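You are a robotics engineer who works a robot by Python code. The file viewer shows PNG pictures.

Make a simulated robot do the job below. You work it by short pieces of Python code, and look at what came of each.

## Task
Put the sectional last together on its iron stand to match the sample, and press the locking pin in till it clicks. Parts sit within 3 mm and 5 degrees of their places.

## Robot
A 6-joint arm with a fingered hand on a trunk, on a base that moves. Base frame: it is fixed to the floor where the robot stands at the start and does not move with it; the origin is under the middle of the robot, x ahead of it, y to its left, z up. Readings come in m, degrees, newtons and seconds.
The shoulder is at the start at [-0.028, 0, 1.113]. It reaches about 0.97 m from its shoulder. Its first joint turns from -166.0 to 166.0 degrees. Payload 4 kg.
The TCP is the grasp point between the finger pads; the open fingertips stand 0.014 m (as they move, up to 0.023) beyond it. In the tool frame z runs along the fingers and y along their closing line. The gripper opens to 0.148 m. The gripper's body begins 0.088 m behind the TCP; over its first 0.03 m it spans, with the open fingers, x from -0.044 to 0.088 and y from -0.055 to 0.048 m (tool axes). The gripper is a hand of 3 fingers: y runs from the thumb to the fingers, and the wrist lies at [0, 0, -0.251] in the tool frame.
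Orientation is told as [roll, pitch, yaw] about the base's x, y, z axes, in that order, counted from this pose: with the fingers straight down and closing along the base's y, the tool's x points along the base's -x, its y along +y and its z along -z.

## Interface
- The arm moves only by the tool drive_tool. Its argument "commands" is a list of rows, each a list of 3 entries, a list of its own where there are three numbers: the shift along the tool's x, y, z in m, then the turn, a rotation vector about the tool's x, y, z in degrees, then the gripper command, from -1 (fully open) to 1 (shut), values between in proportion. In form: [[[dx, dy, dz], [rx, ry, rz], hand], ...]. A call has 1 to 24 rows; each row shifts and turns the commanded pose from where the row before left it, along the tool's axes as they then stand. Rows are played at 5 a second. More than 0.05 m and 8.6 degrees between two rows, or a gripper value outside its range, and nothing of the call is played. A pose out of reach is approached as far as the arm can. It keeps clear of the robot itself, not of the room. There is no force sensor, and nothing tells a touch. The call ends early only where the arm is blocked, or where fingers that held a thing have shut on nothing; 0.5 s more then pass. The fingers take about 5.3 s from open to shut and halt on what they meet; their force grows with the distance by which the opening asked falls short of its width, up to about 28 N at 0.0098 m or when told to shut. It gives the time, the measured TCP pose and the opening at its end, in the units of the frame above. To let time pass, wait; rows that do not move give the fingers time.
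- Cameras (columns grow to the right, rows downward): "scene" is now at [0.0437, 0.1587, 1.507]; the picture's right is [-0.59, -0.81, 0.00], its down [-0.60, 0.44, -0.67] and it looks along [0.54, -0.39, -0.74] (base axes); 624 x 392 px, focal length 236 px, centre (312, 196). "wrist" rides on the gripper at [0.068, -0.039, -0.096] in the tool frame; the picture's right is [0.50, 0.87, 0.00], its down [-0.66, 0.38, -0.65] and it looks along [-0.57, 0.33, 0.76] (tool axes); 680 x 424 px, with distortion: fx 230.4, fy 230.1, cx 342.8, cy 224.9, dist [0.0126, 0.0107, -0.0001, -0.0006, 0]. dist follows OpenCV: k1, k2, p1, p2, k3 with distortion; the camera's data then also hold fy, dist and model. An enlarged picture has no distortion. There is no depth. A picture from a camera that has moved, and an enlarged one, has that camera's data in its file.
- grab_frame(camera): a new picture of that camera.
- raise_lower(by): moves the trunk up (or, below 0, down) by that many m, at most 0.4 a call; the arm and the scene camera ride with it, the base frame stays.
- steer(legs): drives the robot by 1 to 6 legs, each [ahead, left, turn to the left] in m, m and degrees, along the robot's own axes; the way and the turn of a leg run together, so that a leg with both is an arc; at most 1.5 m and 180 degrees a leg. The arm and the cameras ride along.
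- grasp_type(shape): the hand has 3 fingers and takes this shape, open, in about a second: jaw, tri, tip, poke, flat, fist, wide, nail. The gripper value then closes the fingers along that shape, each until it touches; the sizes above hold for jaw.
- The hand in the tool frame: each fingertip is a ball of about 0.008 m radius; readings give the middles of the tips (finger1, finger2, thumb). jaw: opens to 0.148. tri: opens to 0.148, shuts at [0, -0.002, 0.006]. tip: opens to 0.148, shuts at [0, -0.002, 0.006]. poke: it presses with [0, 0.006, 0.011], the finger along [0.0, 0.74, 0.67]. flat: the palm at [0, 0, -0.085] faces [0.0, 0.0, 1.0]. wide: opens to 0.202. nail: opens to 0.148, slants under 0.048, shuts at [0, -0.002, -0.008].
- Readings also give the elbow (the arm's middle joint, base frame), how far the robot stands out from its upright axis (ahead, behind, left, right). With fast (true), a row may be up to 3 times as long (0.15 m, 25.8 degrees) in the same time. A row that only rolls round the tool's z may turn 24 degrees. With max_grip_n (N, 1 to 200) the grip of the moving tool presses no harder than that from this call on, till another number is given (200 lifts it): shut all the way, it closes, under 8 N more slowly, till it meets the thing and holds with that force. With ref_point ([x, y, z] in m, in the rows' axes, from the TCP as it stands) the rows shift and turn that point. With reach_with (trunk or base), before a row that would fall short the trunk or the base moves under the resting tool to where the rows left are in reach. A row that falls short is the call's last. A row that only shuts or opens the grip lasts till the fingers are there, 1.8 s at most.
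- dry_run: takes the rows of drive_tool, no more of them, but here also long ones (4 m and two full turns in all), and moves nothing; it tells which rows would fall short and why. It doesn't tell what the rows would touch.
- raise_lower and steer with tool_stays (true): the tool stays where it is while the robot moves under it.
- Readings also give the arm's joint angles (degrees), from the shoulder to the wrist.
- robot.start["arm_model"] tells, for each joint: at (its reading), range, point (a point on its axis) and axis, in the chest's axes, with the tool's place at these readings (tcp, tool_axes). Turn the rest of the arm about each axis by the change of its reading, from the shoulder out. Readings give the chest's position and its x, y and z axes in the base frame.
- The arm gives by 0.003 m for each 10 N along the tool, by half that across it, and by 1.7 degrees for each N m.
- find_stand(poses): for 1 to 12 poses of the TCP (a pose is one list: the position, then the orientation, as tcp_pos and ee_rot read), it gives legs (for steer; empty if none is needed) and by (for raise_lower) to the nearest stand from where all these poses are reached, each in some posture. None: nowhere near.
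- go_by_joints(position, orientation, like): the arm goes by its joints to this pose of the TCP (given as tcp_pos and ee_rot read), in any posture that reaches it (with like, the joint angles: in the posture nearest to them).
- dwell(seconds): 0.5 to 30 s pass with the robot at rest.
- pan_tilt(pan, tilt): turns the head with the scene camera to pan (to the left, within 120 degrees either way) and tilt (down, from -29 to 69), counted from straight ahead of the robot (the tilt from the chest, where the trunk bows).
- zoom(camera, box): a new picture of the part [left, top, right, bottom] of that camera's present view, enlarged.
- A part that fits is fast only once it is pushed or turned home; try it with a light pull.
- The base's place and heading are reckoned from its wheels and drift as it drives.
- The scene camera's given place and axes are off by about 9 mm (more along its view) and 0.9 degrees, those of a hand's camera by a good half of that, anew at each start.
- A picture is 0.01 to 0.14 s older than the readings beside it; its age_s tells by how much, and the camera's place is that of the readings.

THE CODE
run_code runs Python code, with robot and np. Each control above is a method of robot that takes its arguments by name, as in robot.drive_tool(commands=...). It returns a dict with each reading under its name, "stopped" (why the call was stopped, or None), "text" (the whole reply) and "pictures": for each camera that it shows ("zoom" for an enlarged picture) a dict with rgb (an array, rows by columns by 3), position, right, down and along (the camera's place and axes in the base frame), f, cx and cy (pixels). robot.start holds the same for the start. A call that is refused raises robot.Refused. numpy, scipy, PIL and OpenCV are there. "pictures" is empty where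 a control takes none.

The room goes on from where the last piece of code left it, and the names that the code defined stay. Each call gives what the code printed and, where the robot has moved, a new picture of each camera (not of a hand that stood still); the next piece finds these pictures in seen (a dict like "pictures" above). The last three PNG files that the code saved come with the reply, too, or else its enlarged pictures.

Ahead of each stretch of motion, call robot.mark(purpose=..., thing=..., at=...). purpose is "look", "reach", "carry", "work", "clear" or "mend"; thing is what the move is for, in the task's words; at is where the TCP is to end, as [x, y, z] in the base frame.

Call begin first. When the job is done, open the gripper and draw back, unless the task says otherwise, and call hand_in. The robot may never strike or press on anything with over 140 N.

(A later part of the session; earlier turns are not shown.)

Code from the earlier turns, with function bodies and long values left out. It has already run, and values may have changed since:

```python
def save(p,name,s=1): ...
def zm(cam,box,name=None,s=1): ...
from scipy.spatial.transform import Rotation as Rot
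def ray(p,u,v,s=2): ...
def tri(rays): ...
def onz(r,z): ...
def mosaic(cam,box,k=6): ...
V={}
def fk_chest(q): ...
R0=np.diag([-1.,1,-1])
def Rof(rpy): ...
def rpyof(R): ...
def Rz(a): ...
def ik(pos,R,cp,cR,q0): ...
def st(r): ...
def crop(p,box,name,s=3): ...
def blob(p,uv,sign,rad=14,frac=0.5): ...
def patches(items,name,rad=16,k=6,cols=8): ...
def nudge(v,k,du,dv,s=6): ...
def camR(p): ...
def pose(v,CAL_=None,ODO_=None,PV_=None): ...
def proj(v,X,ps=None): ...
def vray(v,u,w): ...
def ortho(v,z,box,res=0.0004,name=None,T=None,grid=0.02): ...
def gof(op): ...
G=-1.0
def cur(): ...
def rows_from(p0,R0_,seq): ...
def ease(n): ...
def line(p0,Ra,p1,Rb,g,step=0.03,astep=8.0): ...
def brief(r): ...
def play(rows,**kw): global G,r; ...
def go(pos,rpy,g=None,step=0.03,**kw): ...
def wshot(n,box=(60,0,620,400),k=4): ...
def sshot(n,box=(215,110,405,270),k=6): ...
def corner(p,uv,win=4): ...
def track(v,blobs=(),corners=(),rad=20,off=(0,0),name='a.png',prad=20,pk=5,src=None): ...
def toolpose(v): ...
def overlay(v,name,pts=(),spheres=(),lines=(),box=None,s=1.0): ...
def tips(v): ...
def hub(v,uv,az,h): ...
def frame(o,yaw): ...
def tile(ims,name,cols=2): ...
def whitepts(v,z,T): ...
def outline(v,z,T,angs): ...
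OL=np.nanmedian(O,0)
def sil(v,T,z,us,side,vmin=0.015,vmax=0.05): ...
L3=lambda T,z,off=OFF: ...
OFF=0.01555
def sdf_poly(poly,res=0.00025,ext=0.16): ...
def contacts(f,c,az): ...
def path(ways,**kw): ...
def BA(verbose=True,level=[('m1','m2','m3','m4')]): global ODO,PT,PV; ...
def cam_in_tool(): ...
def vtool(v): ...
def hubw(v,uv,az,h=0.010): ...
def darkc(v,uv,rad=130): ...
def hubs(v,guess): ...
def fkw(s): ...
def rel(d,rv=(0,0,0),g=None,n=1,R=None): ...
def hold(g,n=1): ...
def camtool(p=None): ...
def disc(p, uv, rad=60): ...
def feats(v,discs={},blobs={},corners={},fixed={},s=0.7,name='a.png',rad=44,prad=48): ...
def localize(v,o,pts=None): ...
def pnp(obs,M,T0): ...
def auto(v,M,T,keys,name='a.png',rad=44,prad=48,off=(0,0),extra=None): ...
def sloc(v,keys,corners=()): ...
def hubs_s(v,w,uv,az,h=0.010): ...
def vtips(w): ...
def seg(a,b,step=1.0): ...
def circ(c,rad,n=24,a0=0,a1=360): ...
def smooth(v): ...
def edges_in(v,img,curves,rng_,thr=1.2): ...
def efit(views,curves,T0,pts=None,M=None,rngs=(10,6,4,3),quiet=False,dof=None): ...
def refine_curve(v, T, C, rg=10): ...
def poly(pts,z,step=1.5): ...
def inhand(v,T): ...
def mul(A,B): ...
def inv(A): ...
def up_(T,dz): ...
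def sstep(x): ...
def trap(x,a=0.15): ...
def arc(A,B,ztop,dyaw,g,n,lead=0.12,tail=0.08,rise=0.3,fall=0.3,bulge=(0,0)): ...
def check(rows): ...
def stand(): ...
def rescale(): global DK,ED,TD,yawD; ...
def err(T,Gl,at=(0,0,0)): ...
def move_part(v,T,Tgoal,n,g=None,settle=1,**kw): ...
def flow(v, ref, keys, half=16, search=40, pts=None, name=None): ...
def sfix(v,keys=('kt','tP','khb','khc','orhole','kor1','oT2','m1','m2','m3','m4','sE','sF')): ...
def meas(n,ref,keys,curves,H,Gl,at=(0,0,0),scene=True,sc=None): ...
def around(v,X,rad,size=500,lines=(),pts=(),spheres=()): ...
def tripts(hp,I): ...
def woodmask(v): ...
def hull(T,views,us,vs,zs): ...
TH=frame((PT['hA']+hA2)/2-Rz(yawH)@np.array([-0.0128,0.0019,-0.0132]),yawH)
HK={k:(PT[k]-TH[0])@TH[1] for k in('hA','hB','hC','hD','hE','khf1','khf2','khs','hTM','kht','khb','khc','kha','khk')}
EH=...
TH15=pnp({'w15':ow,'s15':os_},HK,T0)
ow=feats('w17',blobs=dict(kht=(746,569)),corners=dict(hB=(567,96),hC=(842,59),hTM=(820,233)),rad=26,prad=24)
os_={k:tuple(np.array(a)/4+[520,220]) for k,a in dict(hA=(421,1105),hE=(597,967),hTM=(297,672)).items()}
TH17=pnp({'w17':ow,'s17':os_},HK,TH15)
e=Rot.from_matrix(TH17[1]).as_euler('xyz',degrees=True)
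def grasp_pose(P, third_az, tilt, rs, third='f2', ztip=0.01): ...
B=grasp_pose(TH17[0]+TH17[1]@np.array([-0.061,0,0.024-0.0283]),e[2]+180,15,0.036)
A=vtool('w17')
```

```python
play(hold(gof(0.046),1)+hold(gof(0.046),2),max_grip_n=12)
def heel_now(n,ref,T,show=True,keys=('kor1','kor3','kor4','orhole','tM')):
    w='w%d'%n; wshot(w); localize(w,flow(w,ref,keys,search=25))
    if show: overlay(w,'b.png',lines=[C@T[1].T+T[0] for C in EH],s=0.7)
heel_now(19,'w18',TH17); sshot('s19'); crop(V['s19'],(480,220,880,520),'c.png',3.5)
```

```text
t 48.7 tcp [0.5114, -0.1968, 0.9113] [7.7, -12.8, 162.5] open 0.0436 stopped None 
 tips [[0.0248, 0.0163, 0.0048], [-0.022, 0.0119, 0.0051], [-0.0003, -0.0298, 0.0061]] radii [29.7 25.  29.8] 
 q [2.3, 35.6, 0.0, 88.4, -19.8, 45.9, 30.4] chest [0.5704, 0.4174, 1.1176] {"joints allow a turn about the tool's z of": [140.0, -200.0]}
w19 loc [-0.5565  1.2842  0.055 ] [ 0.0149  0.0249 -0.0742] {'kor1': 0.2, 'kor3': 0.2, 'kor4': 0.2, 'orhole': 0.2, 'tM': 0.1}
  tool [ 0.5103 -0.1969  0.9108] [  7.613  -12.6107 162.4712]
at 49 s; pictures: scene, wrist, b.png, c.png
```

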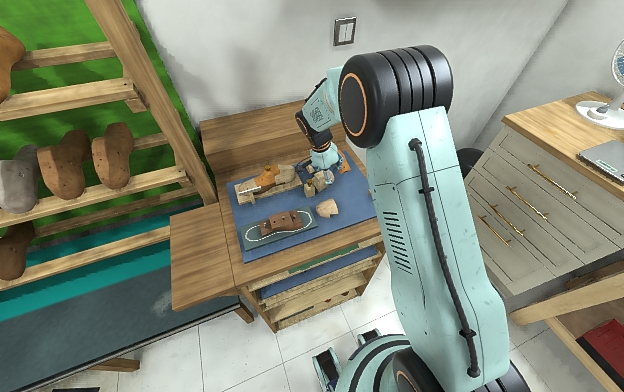

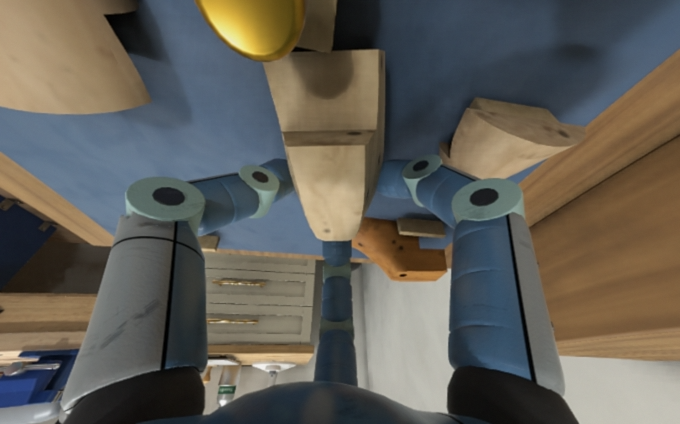

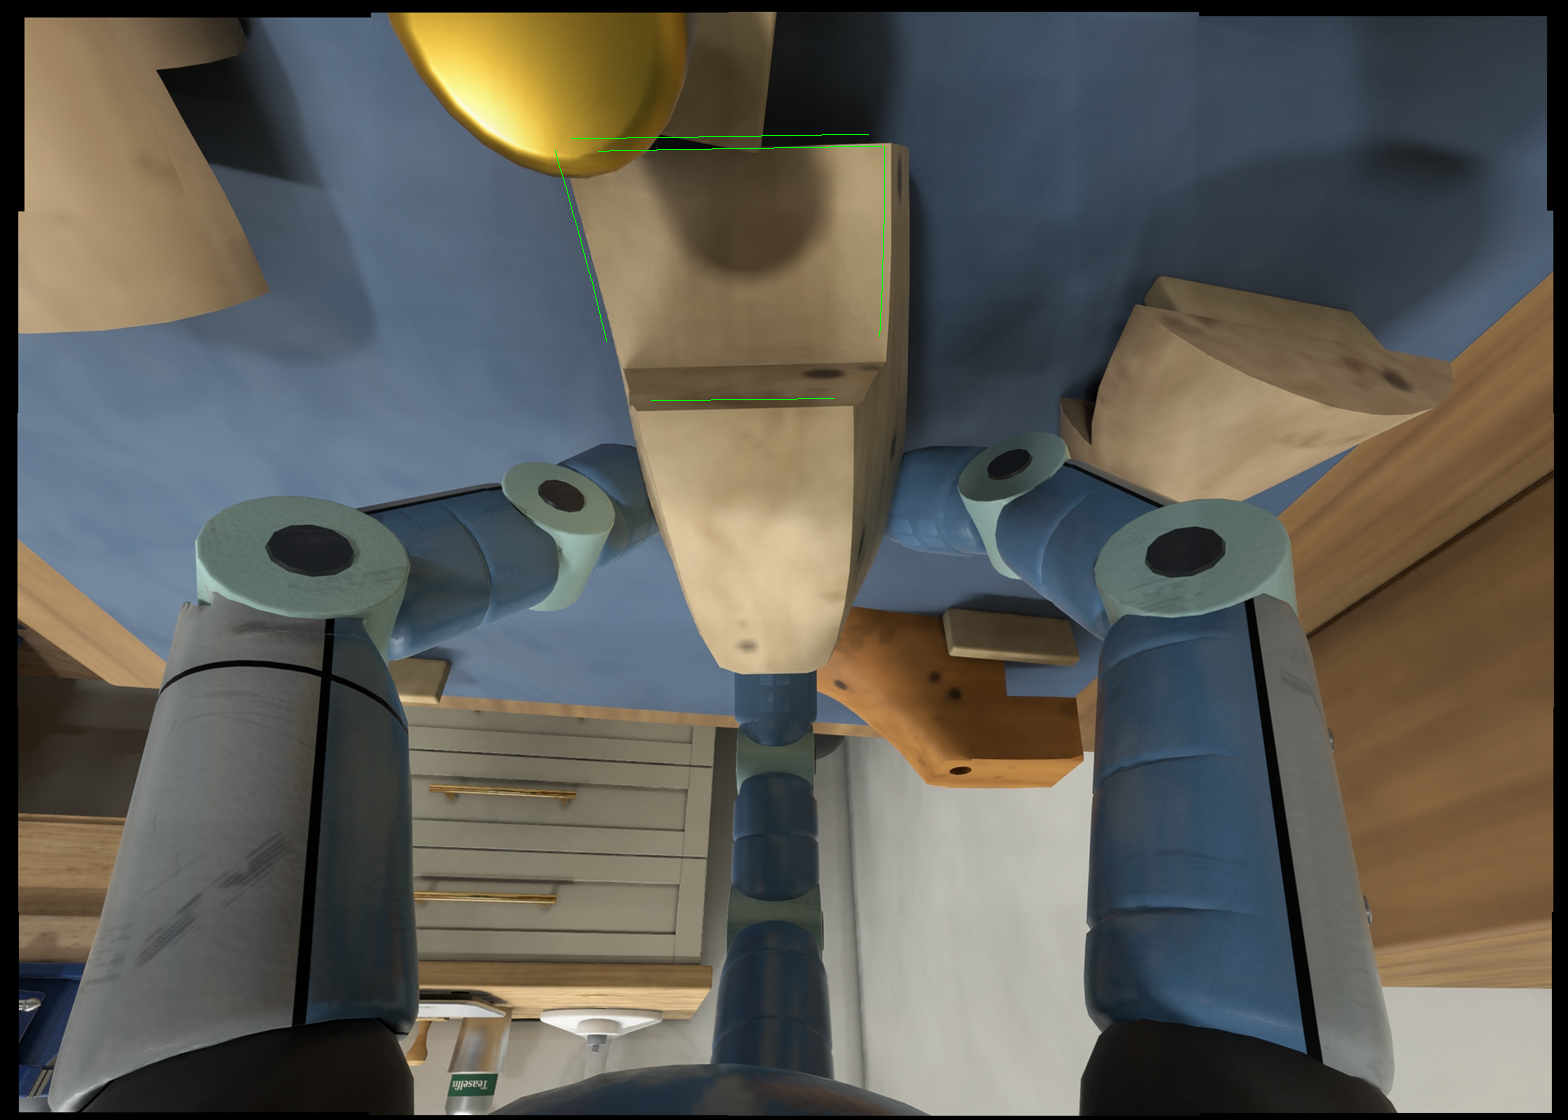

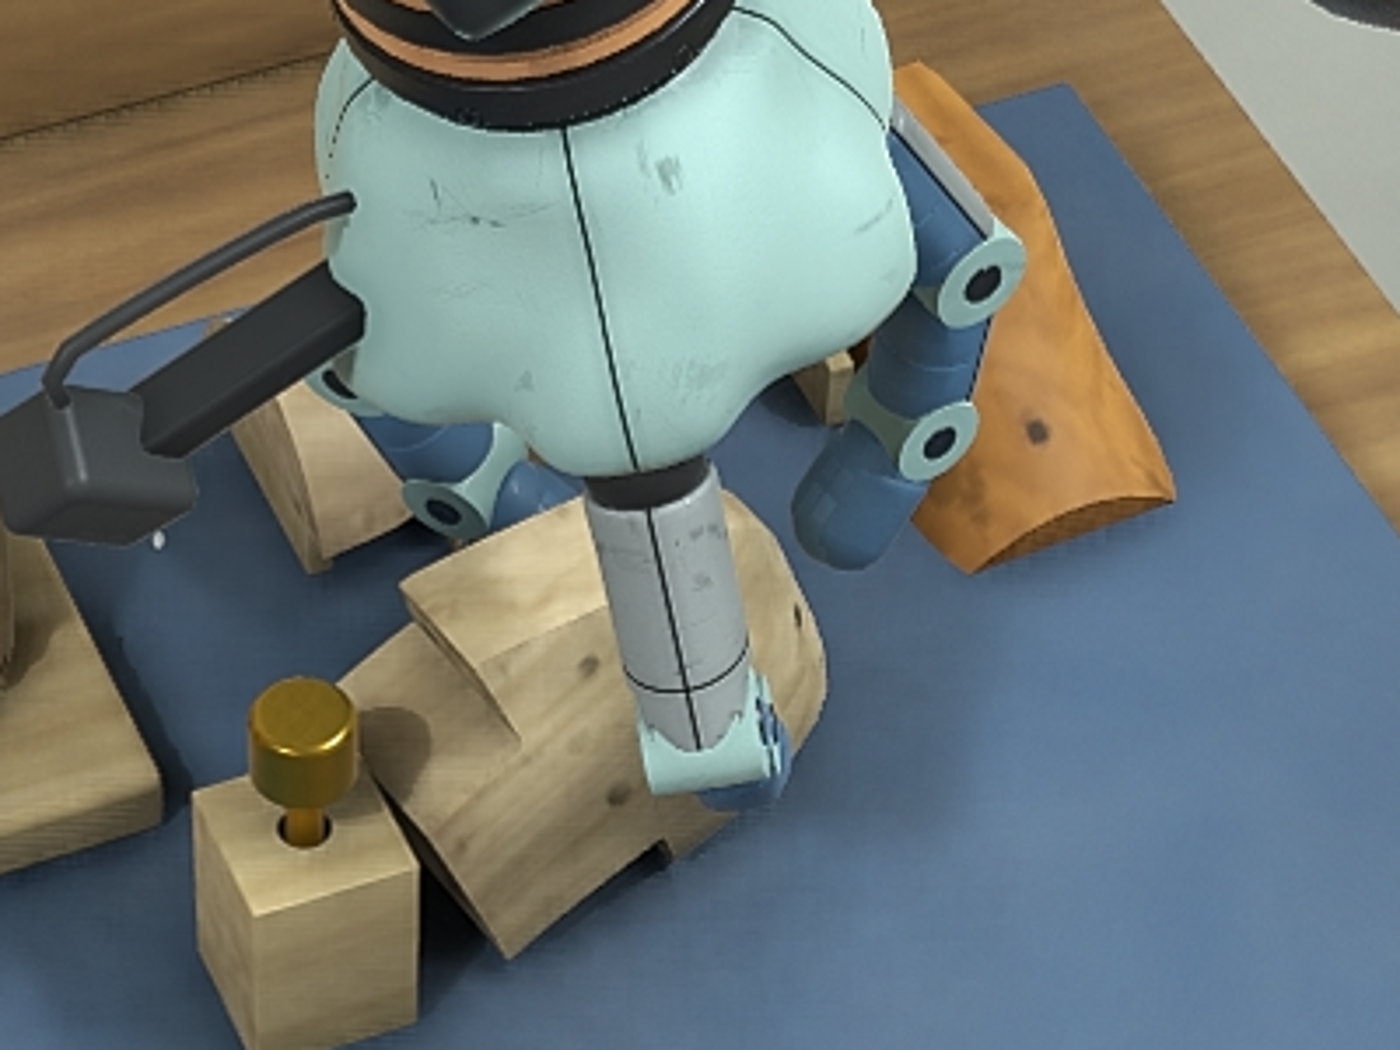

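```python
EHv=[EH[0],EH[2],EH[3],EH[4]]
ow=feats('w19',blobs=dict(kht=(745,645),khs=(823,374)),corners=dict(hC=(891,143),hTM=(853,405)),rad=40,prad=32)
sfix('s19',('kt','tP','m3','m4','sE','sF'))
os_={k:tuple(np.array(a)/3.5+[480,220]) for k,a in dict(hA=(509,959),hTM=(398,585)).items()}
for k,a in dict(khb=(588,665),khc=(618,797),khk=(797,614)).items(): os_[k]=blob(V['s19'],np.array(a)/3.5+[480,220],-1,rad=9)
TH19=pnp({'w19':ow,'s19':os_},HK,TH17); HH=inhand('w19',TH19)
print('tips (u,v,h)',(vtips('w19')-TH19[0])@TH19[1]*1e3+[0,0,28.3])
piv=np.array([-0.0453,0,-0.0283]); pw=TH19[0]+TH19[1]@piv; Ru=Rz(13)
Tg=(np.r_[pw[:2],TH[0][2]-0.0283+0.003]-Ru@piv-Ru@np.array([0.012,0,0]),Ru)
move_part('w19',TH19,Tg,7)
wshot('w20'); localize('w20',flow('w20','w17',['kor1','kor3','kor4','orhole','tM'],search=25)); Tp=mul(vtool('w20'),HH)
overlay('w20','b.png',lines=[C@Tp[1].T+Tp[0] for C in EH],s=0.7); sshot('s20'); sfix('s20',('kt','tP','m3','m4','sE','sF')); overlay('s20','c.png',lines=[C@Tp[1].T+Tp[0] for C in EH],box=(520,200,920,500),s=3.5)
```

```text
s19 loc [-0.0768  0.0133  0.0054] [0.0002 0.0185 0.0064] {'kt': 0.1, 'tP': 0.1, 'm3': 0.2, 'm4': 0.0, 'sE': 0.2, 'sF': 0.1}
pnp [ 0.5811 -0.1796  0.8785] [-0.0713 20.3909 14.2586] {'kht': 1.6, 'khs': 0.1, 'hC': 0.1, 'hTM': 1.8, 'hA': 1.0, 'khb': 0.9, 'khc': 1.0, 'khk': 59.0}
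in hand [ 67.8648 -39.776   12.7814] [  -0.151     5.6925 -149.0732]
tips (u,v,h) [[ -66.2293  -25.9741   29.6507]
 [-103.8975    1.8634   25.6677]
 [ -63.9496   26.4742   28.7097]]
t 50.7 tcp [0.4857, -0.2021, 0.9039] [-3.2, 4.6, 162.3] open 0.0446 stopped None 
 tips [[0.0259, 0.0139, 0.0066], [-0.0262, 0.0148, 0.006], [0.0006, -0.0316, 0.0066]] radii [29.4 30.1 31.6] 
 q [13.0, 40.9, 0.0, 78.0, 8.3, 56.0, 2.2] chest [0.5707, 0.4173, 1.1176] {"joints allow a turn about the tool's z of": [170.0, -170.0]}
lost tM 0.95
w20 loc [-2.0049  0.26   -0.0525] [-0.0026  0.028  -0.0326] {'kor1': 1.1, 'kor3': 0.7, 'kor4': 0.2, 'orhole': 0.3}
  tool [ 0.4845 -0.2024  0.9046] [ -3.2032   4.6981 162.2844]
s20 loc [-0.0727 -0.0013  0.0025] [0.0012 0.0148 0.0086] {'kt': 0.0, 'tP': 0.1, 'm3': 0.2, 'm4': 0.2, 'sE': 0.1, 'sF': 0.0}
at 51 s; pictures: scene, wrist, a.png, b.png, c.png
```

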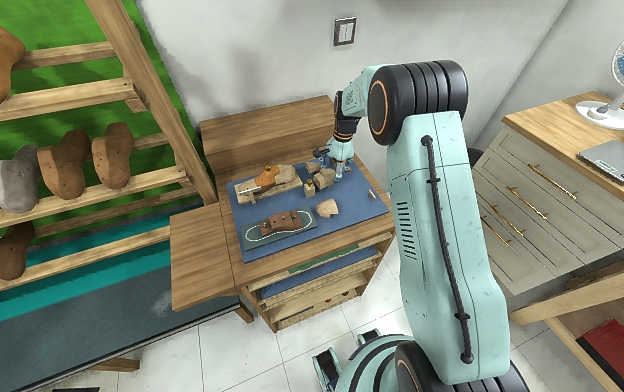

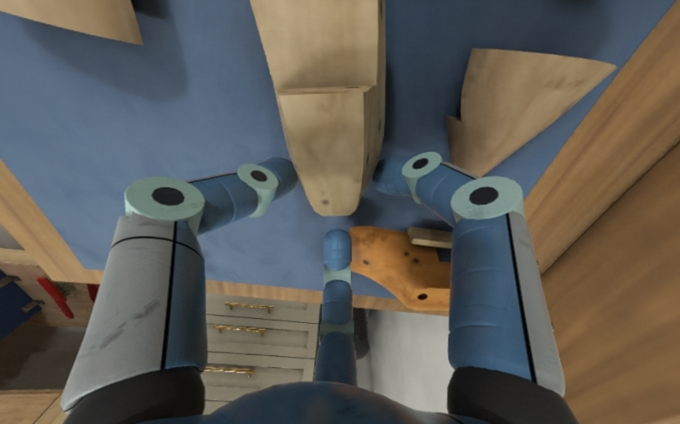

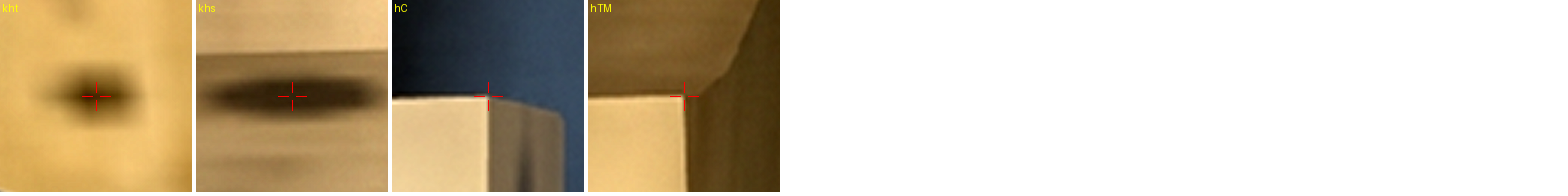

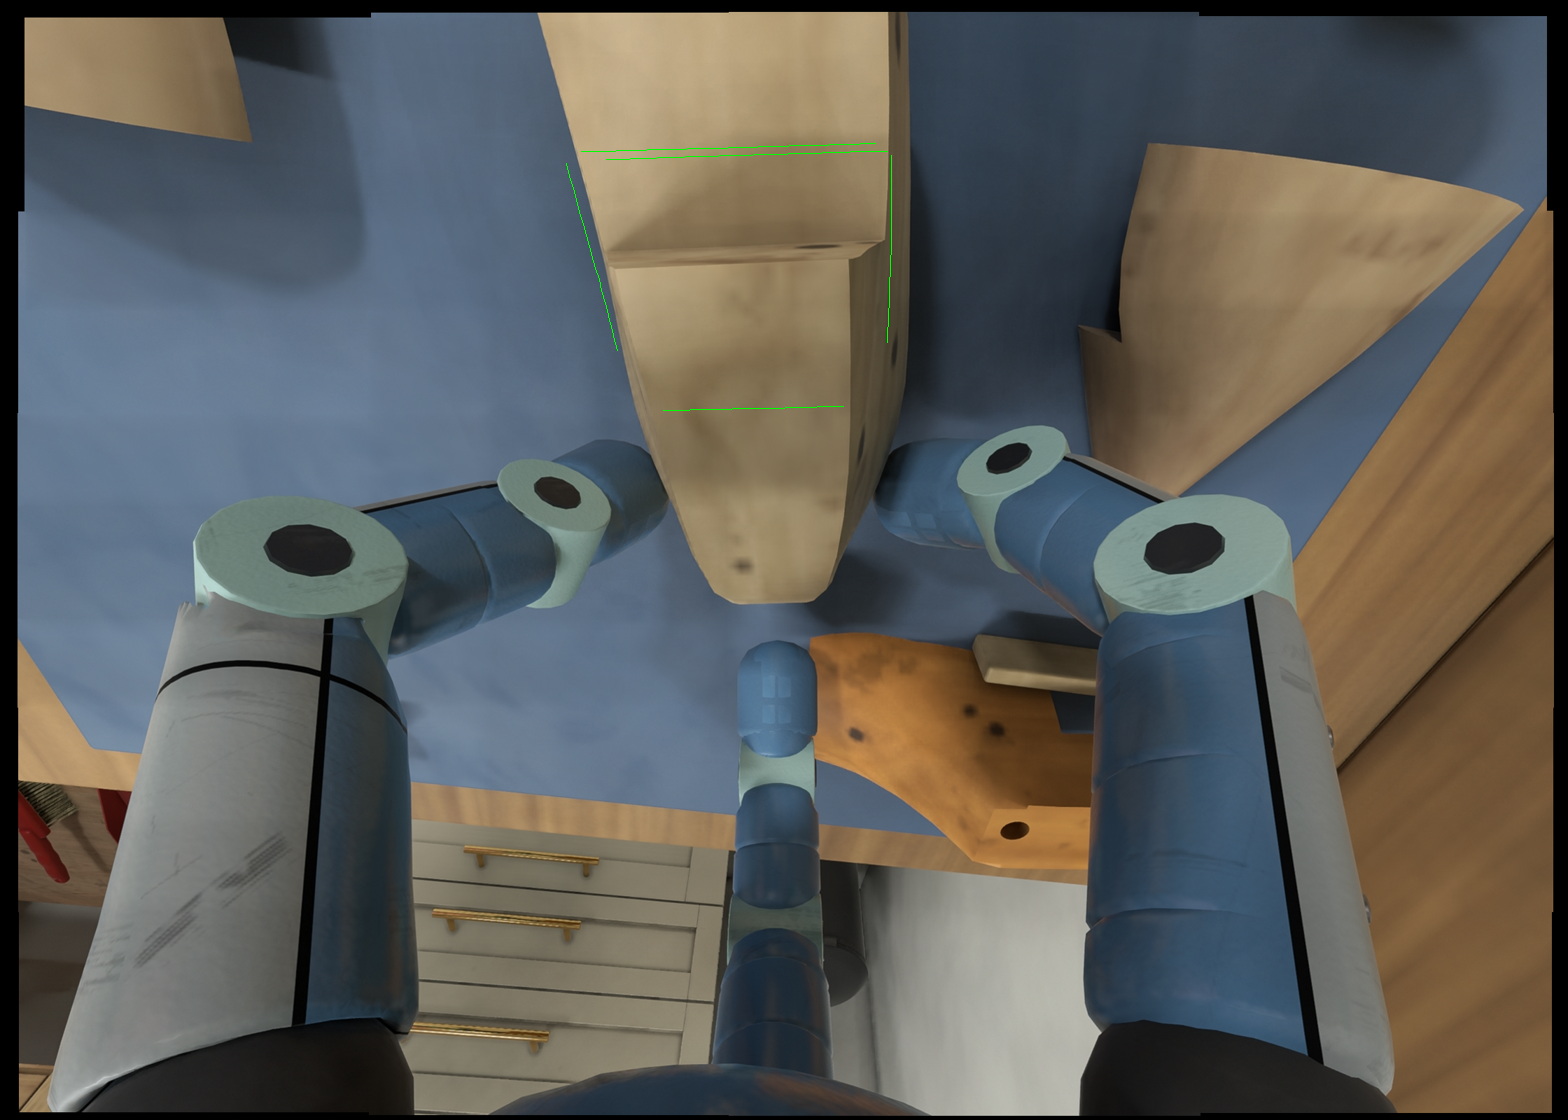

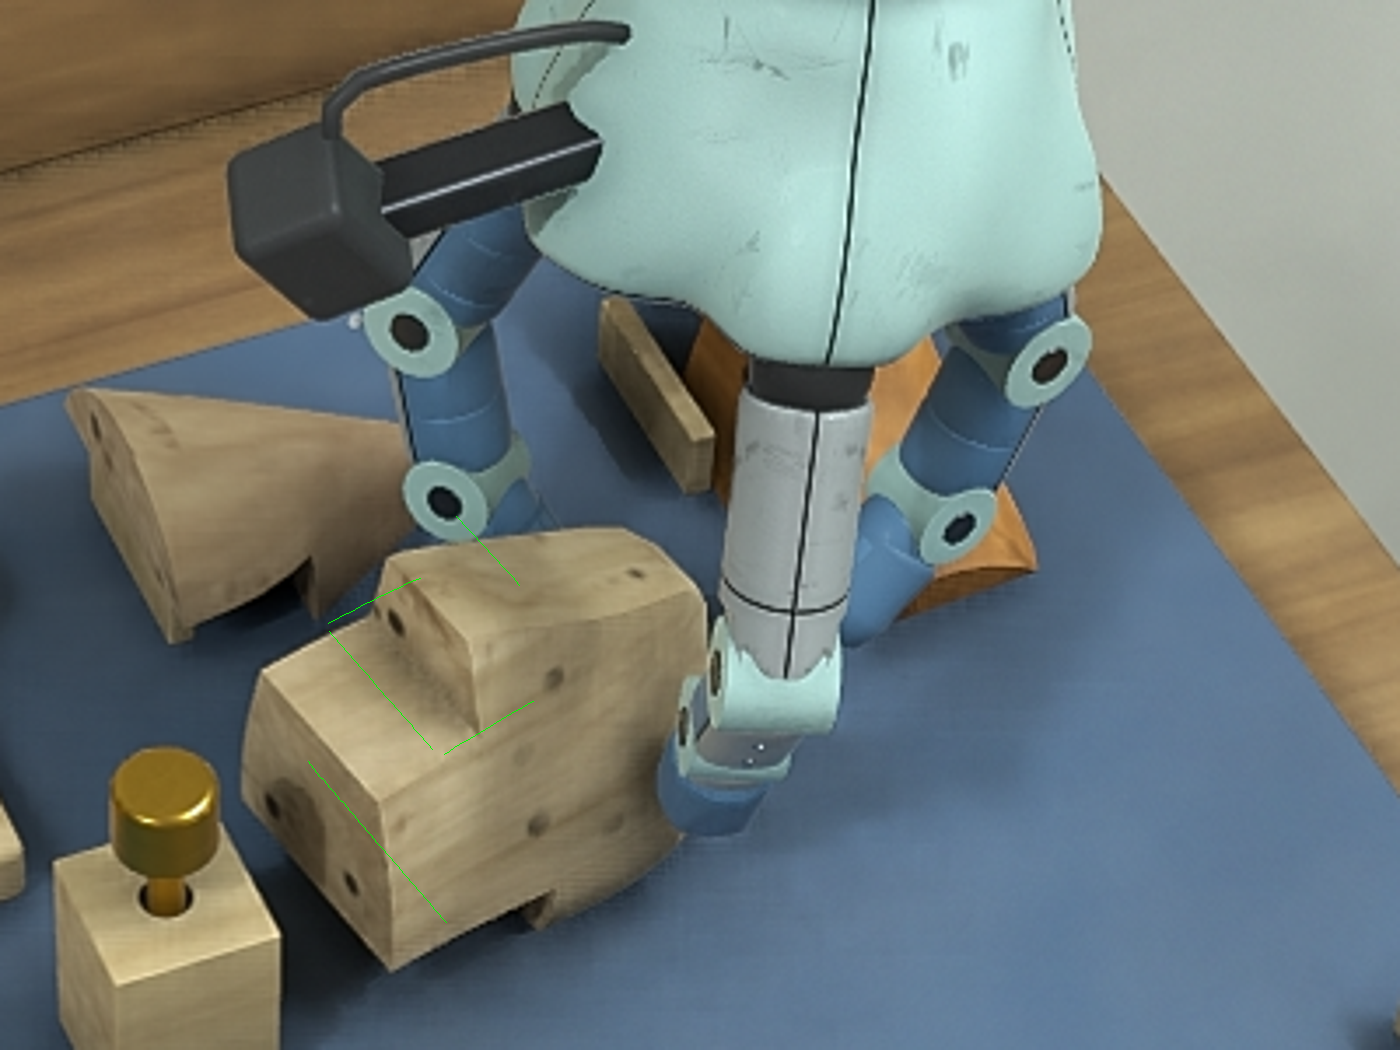

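```python
ow=feats('w20',blobs=dict(kht=(742,566),khs=(818,246)),corners=dict(hTM=(849,259)),rad=40,prad=32)
os_={k:tuple(np.array(a)/3.5+[520,200]) for k,a in dict(hA=(393,972),hC=(261,669),hE=(555,890)).items()}
for k,a in dict(khb=(553,679),khc=(539,826),khf1=(350,883),khf2=(273,805),khs=(396,622),kht=(635,573)).items(): os_[k]=blob(V['s20'],np.array(a)/3.5+[520,200],-1,rad=8)
TH20=pnp({'w20':ow,'s20':os_},HK,Tp)
print('tips',(vtips('w20')-TH20[0])@TH20[1]*1e3+[0,0,28.3])
Bc=mul(Tg,inv(HH)); print('commanded',Bc[0],rpyof(Bc[1]),'got',vtool('w20')[0])
ph=OL+[OFF,0]; ph[:,0]=ph[:,0].clip(-1,-0.0128); fH=sdf_poly(ph)
def equi(f,c,az):
    for it in range(30):
        o=contacts(f,c,az); rs=np.array([a[0] for a in o]); A=np.radians(az+np.array([0,120,240])); c=c+0.3*np.array([rs@np.cos(A),rs@np.sin(A)])
    return c,o
for az in (84,86,88,90):
  for cu in(-0.049,-0.047,-0.045,-0.043):
    best=min(((np.ptp([a[0] for a in contacts(fH,np.array([cu,cv]),az)]),cv) for cv in np.arange(-0.014,-0.002,0.00025)))
    o=contacts(fH,np.array([cu,best[1]]),az); print(az,cu,round(best[1],4),[(round(float(a[0])*1e3,1),round(a[1]),np.round(a[2]*1e3).tolist()) for a in o])
```

```text
pnp [ 0.5739 -0.1808  0.8971] [ 0.0559 -0.167  14.334 ] {'kht': 0.4, 'khs': 0.2, 'hTM': 0.8, 'hA': 0.6, 'hC': 0.7, 'hE': 1.1, 'khb': 0.2, 'khc': 0.7, 'khf1': 0.2, 'khf2': 0.3}
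tips [[ -76.7449  -24.2906   30.7512]
 [-121.2993    2.4938   27.1346]
 [ -74.185    27.7058   31.1547]]
commanded [ 0.4852 -0.2022  0.9044] [ -3.0625   4.8032 161.9372] got [ 0.4845 -0.2024  0.9046]
84 -0.049 -0.0082 [(40.4, 6, [-45.0, 32.0]), (39.7, 26, [-85.0, -24.0]), (53.3, 7, [-6.0, -40.0])]
84 -0.047 -0.0087 [(40.9, 3, [-43.0, 32.0]), (40.6, 30, [-84.0, -25.0]), (51.3, 13, [-5.0, -39.0])]
84 -0.045 -0.0095 [(41.5, 2, [-41.0, 32.0]), (41.2, 35, [-83.0, -26.0]), (49.1, 17, [-5.0, -38.0])]
84 -0.043 -0.01 [(41.9, 6, [-39.0, 32.0]), (41.8, 41, [-81.0, -27.0]), (46.9, 23, [-5.0, -38.0])]
86 -0.049 -0.0075 [(39.5, 4, [-46.0, 32.0]), (39.7, 27, [-85.0, -25.0]), (53.1, 23, [-5.0, -37.0])]
86 -0.047 -0.0082 [(40.3, 4, [-44.0, 32.0]), (40.3, 31, [-83.0, -26.0]), (50.8, 27, [-5.0, -37.0])]
86 -0.045 -0.009 [(41.0, -1, [-42.0, 32.0]), (40.7, 37, [-82.0, -27.0]), (48.5, 30, [-5.0, -36.0])]
86 -0.043 -0.0095 [(41.3, 3, [-40.0, 32.0]), (41.2, 42, [-80.0, -28.0]), (46.1, 33, [-5.0, -35.0])]
88 -0.049 -0.0072 [(39.2, 2, [-48.0, 32.0]), (39.2, 27, [-84.0, -26.0]), (52.1, 32, [-5.0, -35.0])]
88 -0.047 -0.008 [(40.0, 2, [-46.0, 32.0]), (39.7, 34, [-82.0, -27.0]), (49.8, 32, [-5.0, -34.0])]
88 -0.045 -0.0085 [(40.5, 1, [-44.0, 32.0]), (40.2, 39, [-80.0, -27.0]), (47.4, 32, [-5.0, -34.0])]
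88 -0.043 -0.009 [(40.8, -4, [-42.0, 32.0]), (40.6, 39, [-79.0, -28.0]), (45.1, 32, [-5.0, -33.0])]
90 -0.049 -0.007 [(39.0, 0, [-49.0, 32.0]), (38.7, 30, [-83.0, -26.0]), (51.0, 30, [-5.0, -32.0])]
90 -0.047 -0.0075 [(39.5, 0, [-47.0, 32.0]), (39.3, 35, [-81.0, -27.0]), (48.7, 30, [-5.0, -32.0])]
90 -0.045 -0.008 [(39.9, 0, [-45.0, 32.0]), (39.7, 38, [-79.0, -28.0]), (46.4, 30, [-5.0, -31.0])]
90 -0.043 -0.0082 [(40.2, -2, [-43.0, 32.0]), (40.4, 35, [-78.0, -28.0]), (44.1, 30, [-5.0, -30.0])]
at 51 s; pictures: a.png
```

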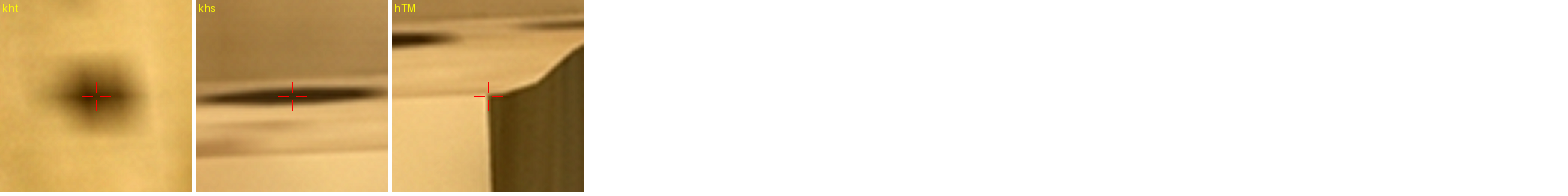

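```python
ph=OL+[OFF,0]; ph=ph[ph[:,0]<-0.0125]; fH=sdf_poly(ph)
for az in (84,87,90):
  for cu in(-0.047,-0.045,-0.043,-0.041):
    best=min(((np.ptp([a[0] for a in contacts(fH,np.array([cu,cv]),az)]),cv) for cv in np.arange(-0.014,-0.002,0.00025)))
    o=contacts(fH,np.array([cu,best[1]]),az); print(az,cu,round(best[1],4),[(round(float(a[0])*1e3,1),round(a[1]),np.round(a[2]*1e3).tolist()) for a in o])
def ideal_tips(T,rad,z=0.006): return np.array([[rad*np.cos(a),rad*np.sin(a),z] for a in np.radians([30,150,-90])])@T[1].T+T[0]
ims=[]
for s,w,rad in(('s13','w13',.048),('s17','w17',.044),('s18','w18',.044),('s6','w6',.048),('w17','w17',.044)):
    X=ideal_tips(vtool(w),rad)
    for i in range(3): ims.append(around(s,X[i],0.025,size=300,spheres=[(X[i],0.008)]))
tile(ims,'a.png',3)
```

```text
84 -0.047 -0.0067 [(38.9, 4, [-43.0, 32.0]), (42.4, 24, [-86.0, -24.0]), (38.8, -47, [-16.0, -30.0])]
84 -0.045 -0.0067 [(38.7, 1, [-41.0, 32.0]), (43.8, 27, [-85.0, -25.0]), (38.6, -50, [-14.0, -29.0])]
84 -0.043 -0.0067 [(38.7, 6, [-39.0, 32.0]), (45.2, 30, [-84.0, -25.0]), (38.2, -40, [-12.0, -29.0])]
84 -0.041 -0.0065 [(38.4, 4, [-37.0, 32.0]), (46.8, 31, [-84.0, -26.0]), (37.7, -29, [-11.0, -29.0])]
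87 -0.047 -0.0077 [(39.8, 3, [-45.0, 32.0]), (40.4, 31, [-83.0, -26.0]), (39.8, -53, [-14.0, -29.0])]
87 -0.045 -0.0082 [(40.2, 0, [-43.0, 32.0]), (41.0, 36, [-82.0, -27.0]), (38.7, -46, [-13.0, -29.0])]
87 -0.043 -0.009 [(40.8, -1, [-41.0, 32.0]), (41.2, 41, [-80.0, -28.0]), (37.0, -42, [-12.0, -29.0])]
87 -0.041 -0.0095 [(41.3, 3, [-39.0, 32.0]), (41.6, 38, [-78.0, -28.0]), (35.6, -36, [-11.0, -29.0])]
90 -0.047 -0.0087 [(40.7, 0, [-47.0, 32.0]), (37.8, 38, [-80.0, -28.0]), (40.7, -44, [-12.0, -29.0])]
90 -0.045 -0.0082 [(40.2, 0, [-45.0, 32.0]), (39.4, 38, [-79.0, -28.0]), (40.3, -33, [-10.0, -28.0])]
90 -0.043 -0.0082 [(40.2, -2, [-43.0, 32.0]), (40.4, 35, [-78.0, -28.0]), (39.2, -26, [-9.0, -28.0])]
90 -0.041 -0.0087 [(40.5, -5, [-41.0, 32.0]), (40.9, 36, [-76.0, -29.0]), (37.4, -22, [-9.0, -27.0])]
at 51 s; pictures: a.png
```

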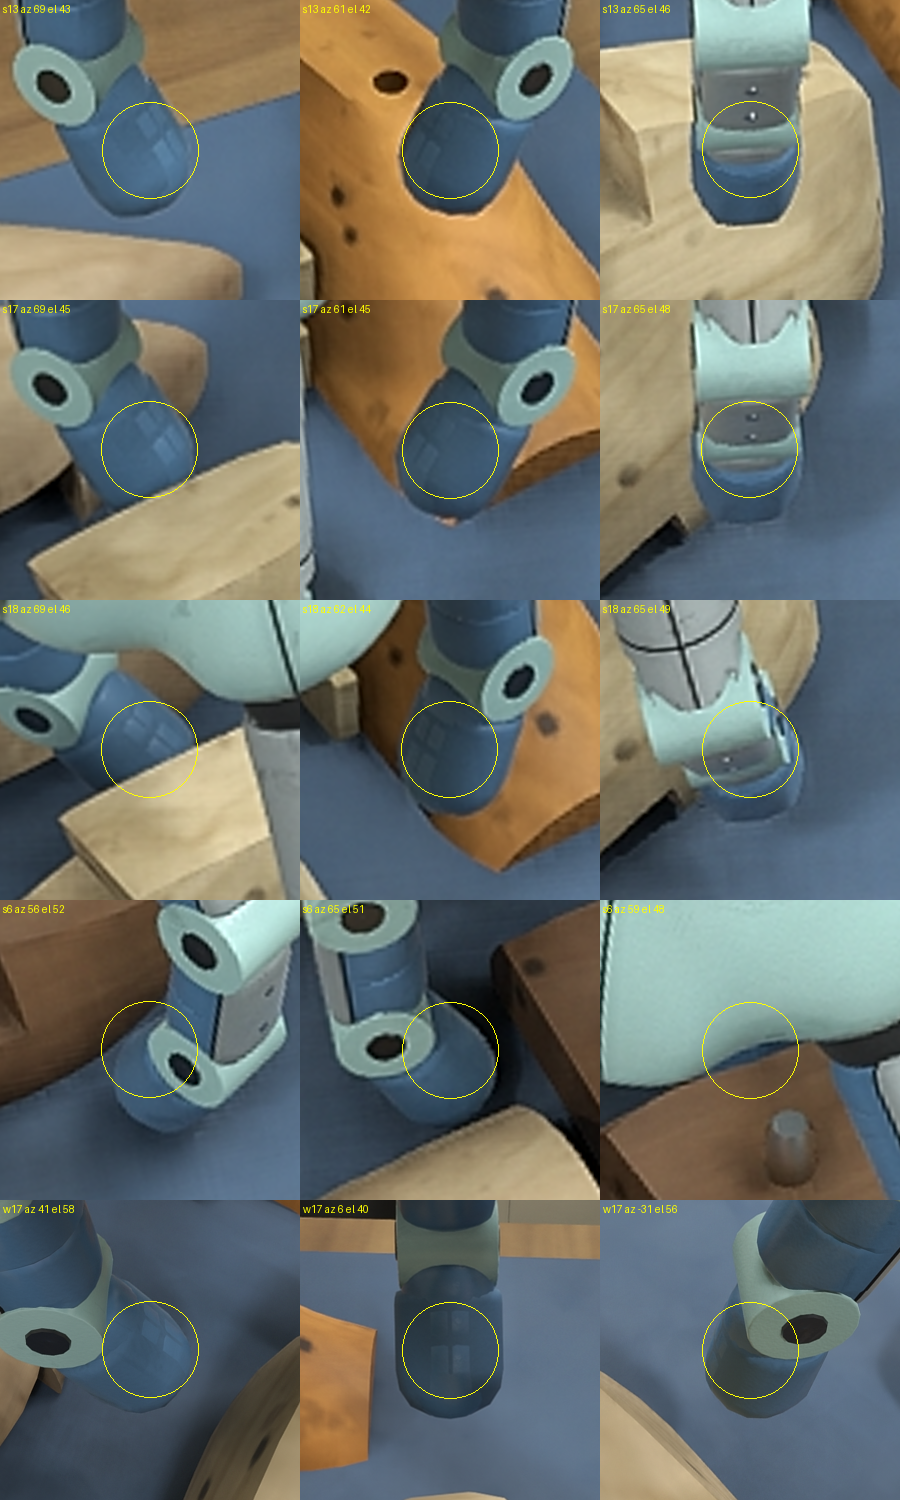

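```python
ZT=0.011
def hand_in_part(c,thumb_az,tilt_v,tilt_u=0):
    R=Rot.from_euler('xy',[tilt_u,tilt_v],degrees=True).as_matrix()@Rof([0,0,thumb_az+90]); return (np.array(c)*1e-3-[0,0,0.0283]-R@np.array([0,0,ZT]),R)
TH20=(np.r_[TH20[0][:2],TH[0][2]],Rz(14.33))
B=mul(TH20,hand_in_part((-43.5,-8,27),88,-14)); A=vtool('w20'); print(B[0],rpyof(B[1]))
print((ideal_tips(B,0.037,ZT)-TH20[0])@TH20[1]*1e3+[0,0,28.3])
g=gof(0.082); seq=line(*A,*B,g,step=0.007,astep=6)
for p,R,_ in seq:
    W=ideal_tips((p,R),0.049,ZT); X=(W-TH20[0])@TH20[1]; print(np.round(fH(X[:,:2])[0]*1e3,1),np.round(W,3).tolist())
```

```text
[ 0.5311 -0.1999  0.9059] [  -0.4985   13.9913 -167.7312]
[[-13.0543 -27.607   34.591 ]
 [-75.1987 -25.3704  19.0966]
 [-42.2471  28.9775  27.3124]]
[17.6 46.8 19.3] [[0.522, -0.237, 0.896], [0.441, -0.214, 0.888], [0.501, -0.155, 0.896]]
[16.7 41.5 19.3] [[0.529, -0.235, 0.897], [0.447, -0.216, 0.888], [0.504, -0.154, 0.896]]
[16.2 35.  19.5] [[0.538, -0.232, 0.898], [0.455, -0.219, 0.887], [0.507, -0.153, 0.897]]
[15.8 29.1 19.5] [[0.546, -0.229, 0.9], [0.463, -0.222, 0.887], [0.51, -0.152, 0.897]]
[15.5 23.9 19.2] [[0.554, -0.226, 0.901], [0.471, -0.224, 0.886], [0.513, -0.152, 0.896]]
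[15.1 19.1 18.8] [[0.562, -0.222, 0.902], [0.479, -0.227, 0.886], [0.516, -0.151, 0.896]]
[14.5 15.6 18.1] [[0.57, -0.219, 0.904], [0.488, -0.229, 0.885], [0.519, -0.151, 0.896]]
[15.2 13.9 17.4] [[0.576, -0.216, 0.905], [0.495, -0.231, 0.885], [0.522, -0.151, 0.896]]
[16.4 13.5 17. ] [[0.579, -0.214, 0.905], [0.499, -0.232, 0.885], [0.523, -0.151, 0.896]]
at 51 s; pictures: none, as the robot has not moved
```

```python
robot.mark(purpose='mend',thing='heel piece of the last',at=[float(a) for a in B[0]])
g=gof(0.078); seq=line(*A,*B,g,step=0.007,astep=6)
play(hold(gof(0.062))+rows_from(*A,seq)+hold(g))
wshot('w21'); sshot('s21'); sfix('s21',('kt','tP','m3','m4','sE','sF'))
overlay('w21','b.png',lines=[C@TH20[1].T+TH20[0] for C in EH],s=0.7); overlay('s21','c.png',lines=[C@TH20[1].T+TH20[0] for C in EH],box=(520,200,920,520),s=3.5)
```

```text
t 53.5 tcp [0.5338, -0.2008, 0.9047] [-0.4, 13.6, -167.8] open 0.0773 stopped None 
 tips [[0.0402, 0.0231, 0.0054], [-0.0407, 0.0228, 0.0058], [0.0002, -0.0474, 0.0063]] radii [46.4 46.7 47.4] 
 q [11.6, 41.7, 0.0, 77.2, 16.5, 59.4, -30.7] chest [0.5705, 0.4173, 1.1176] {"joints allow a turn about the tool's z of": [200.0, -140.0]}
s21 loc [-0.1004  0.018  -0.012 ] [0.0029 0.0194 0.0084] {'kt': 0.1, 'tP': 0.1, 'm3': 0.2, 'm4': 0.2, 'sE': 0.1, 'sF': 0.0}
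at 54 s; pictures: scene, wrist, b.png, c.png
```

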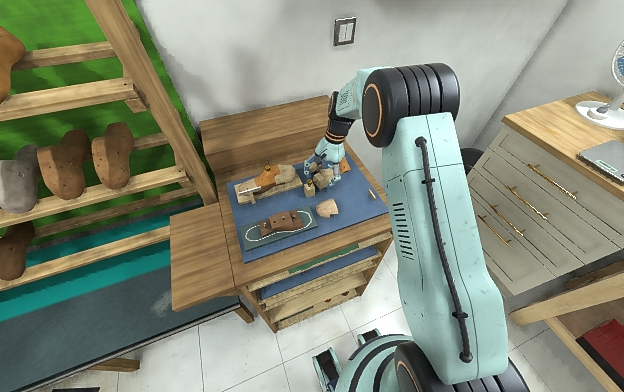

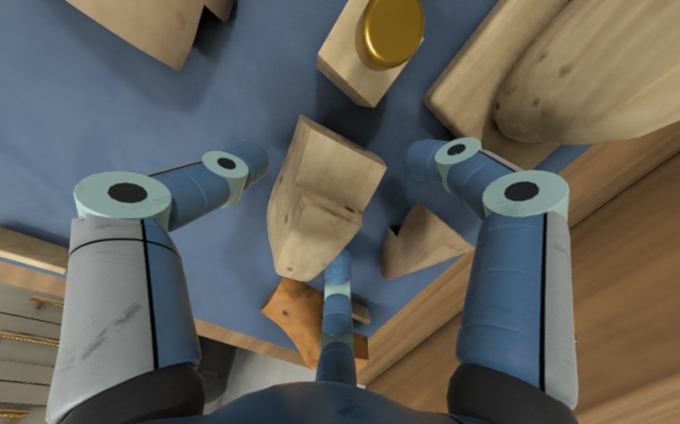

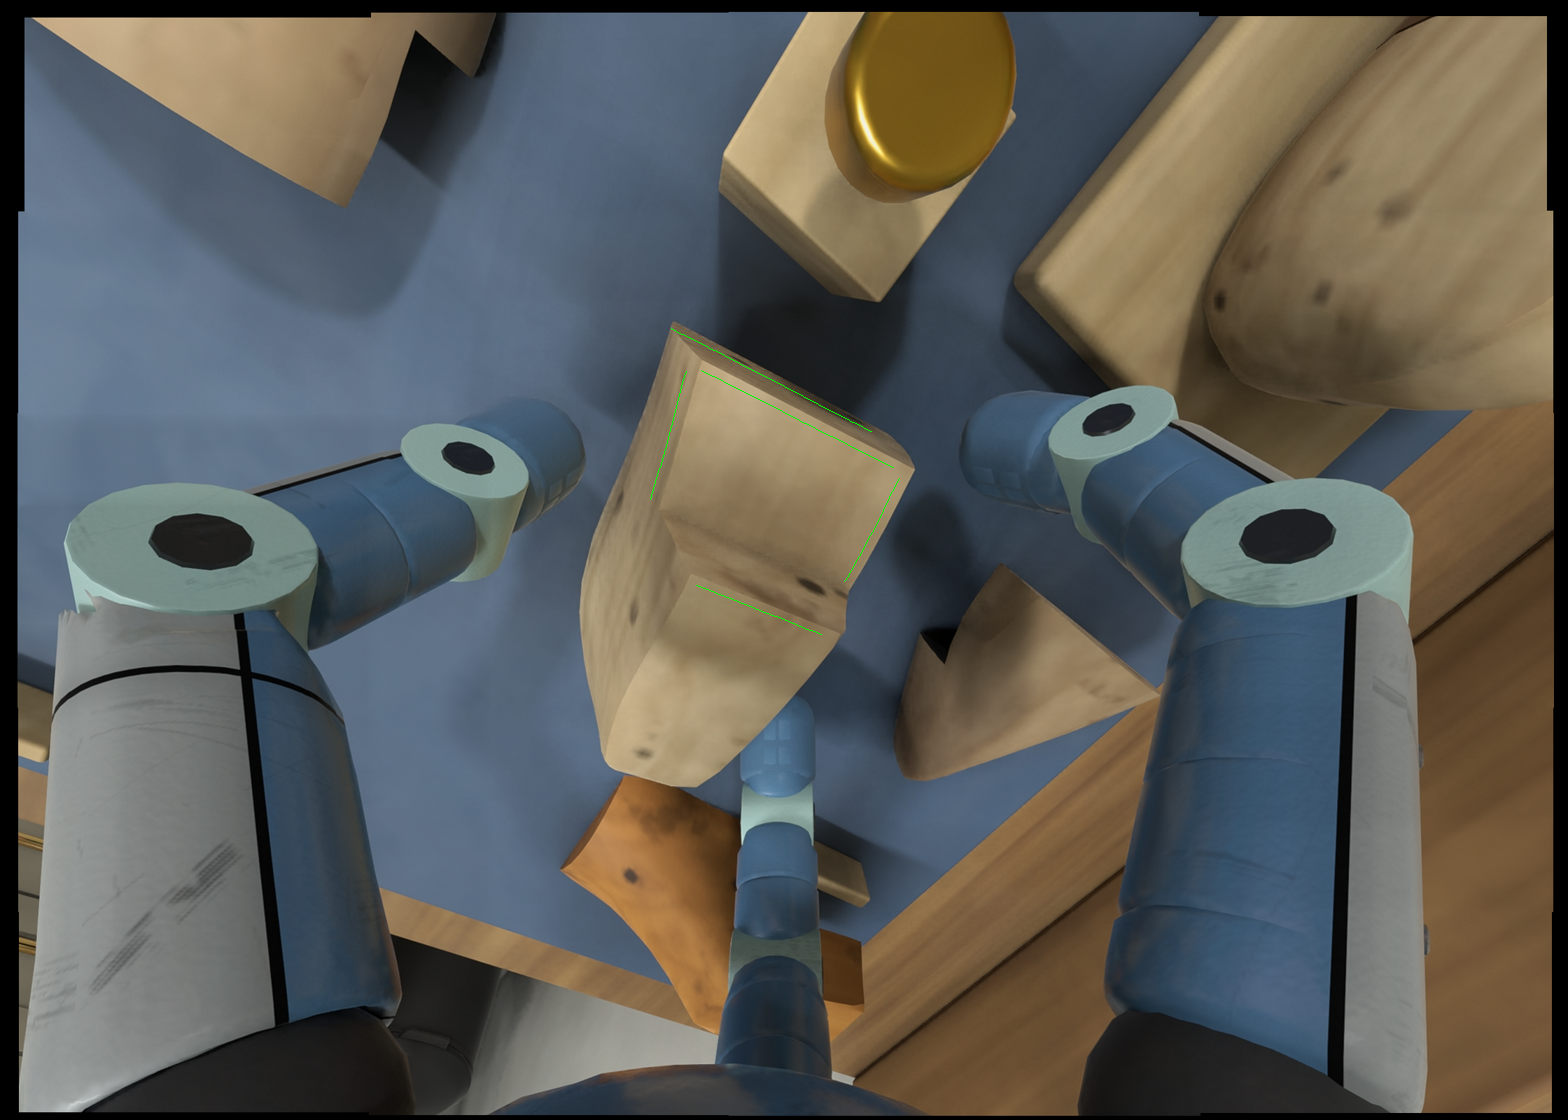

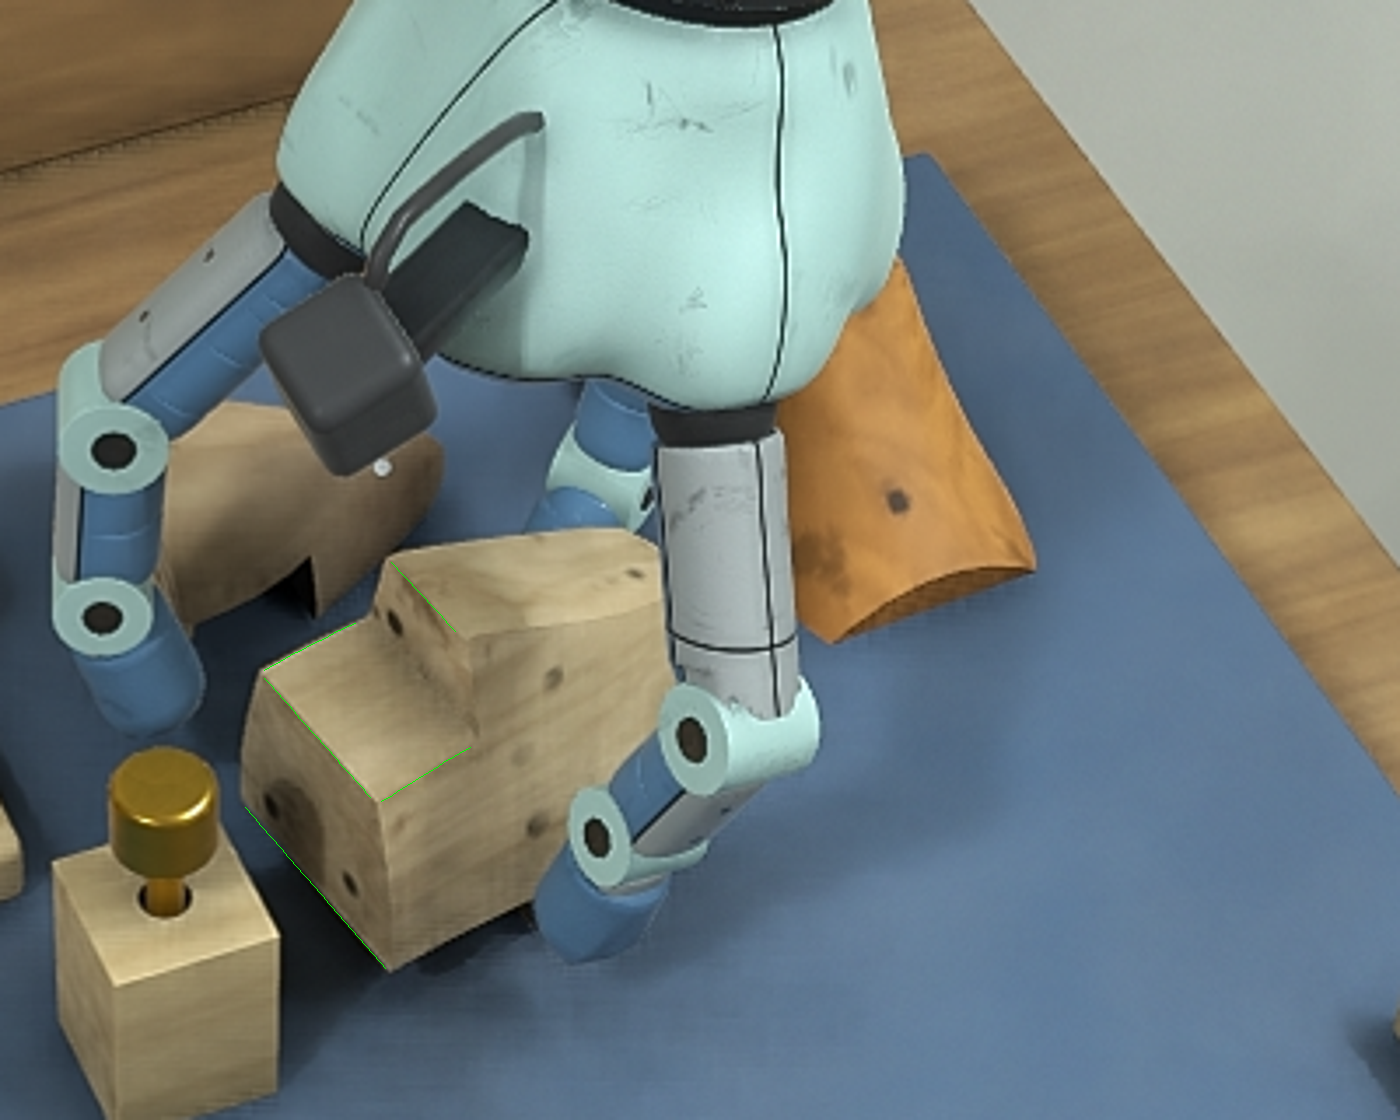

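```python
o=feats('w21',blobs=dict(kht=(642,752),khs=(811,585),kor1=(630,875),ksa=(1219,302),khb=(633,611)),corners=dict(hA=(673,322),hC=(915,469),tM=(347,207),oT1=(562,868),oT2=(628,769),tN=(415,30)),rad=30,prad=32)
localize('w21',{k:o[k] for k in('kor1','ksa','tM','oT1')})
T=pnp({'w21':o},HK,TH20); TH21=efit(['w21','s21'],EH,T,dof=[1,1,1,1,1,1],rngs=(5,3))
print('plan',B[0],rpyof(B[1])); print((ideal_tips(vtool('w21'),0.037,ZT)-TH21[0])@TH21[1]*1e3+[0,0,28.3])
```

```text
w21 loc [-1.7568  0.67   -0.1179] [ 0.0249  0.0183 -0.0065] {'kor1': 0.3, 'ksa': 0.3, 'tM': 0.5, 'oT1': 1.1}
  tool [ 0.5306 -0.2015  0.9042] [  -0.3316   13.6327 -167.7613]
pnp [ 0.5736 -0.1812  0.8964] [ 0.2675  0.149  14.0756] {'kht': 0.3, 'khs': 0.3, 'khb': 0.3, 'hA': 0.3, 'hC': 0.4}
efit [ 0.5737 -0.1814  0.8965] [-0.6431 -0.0152 14.1902] n 252 inl 246 med 0.17
plan [ 0.5311 -0.1999  0.9059] [  -0.4985   13.9913 -167.7312]
[[-13.5589 -28.5572  32.4751]
 [-75.8071 -26.2672  17.4115]
 [-42.8687  28.0503  25.8775]]
at 54 s; pictures: a.png
```

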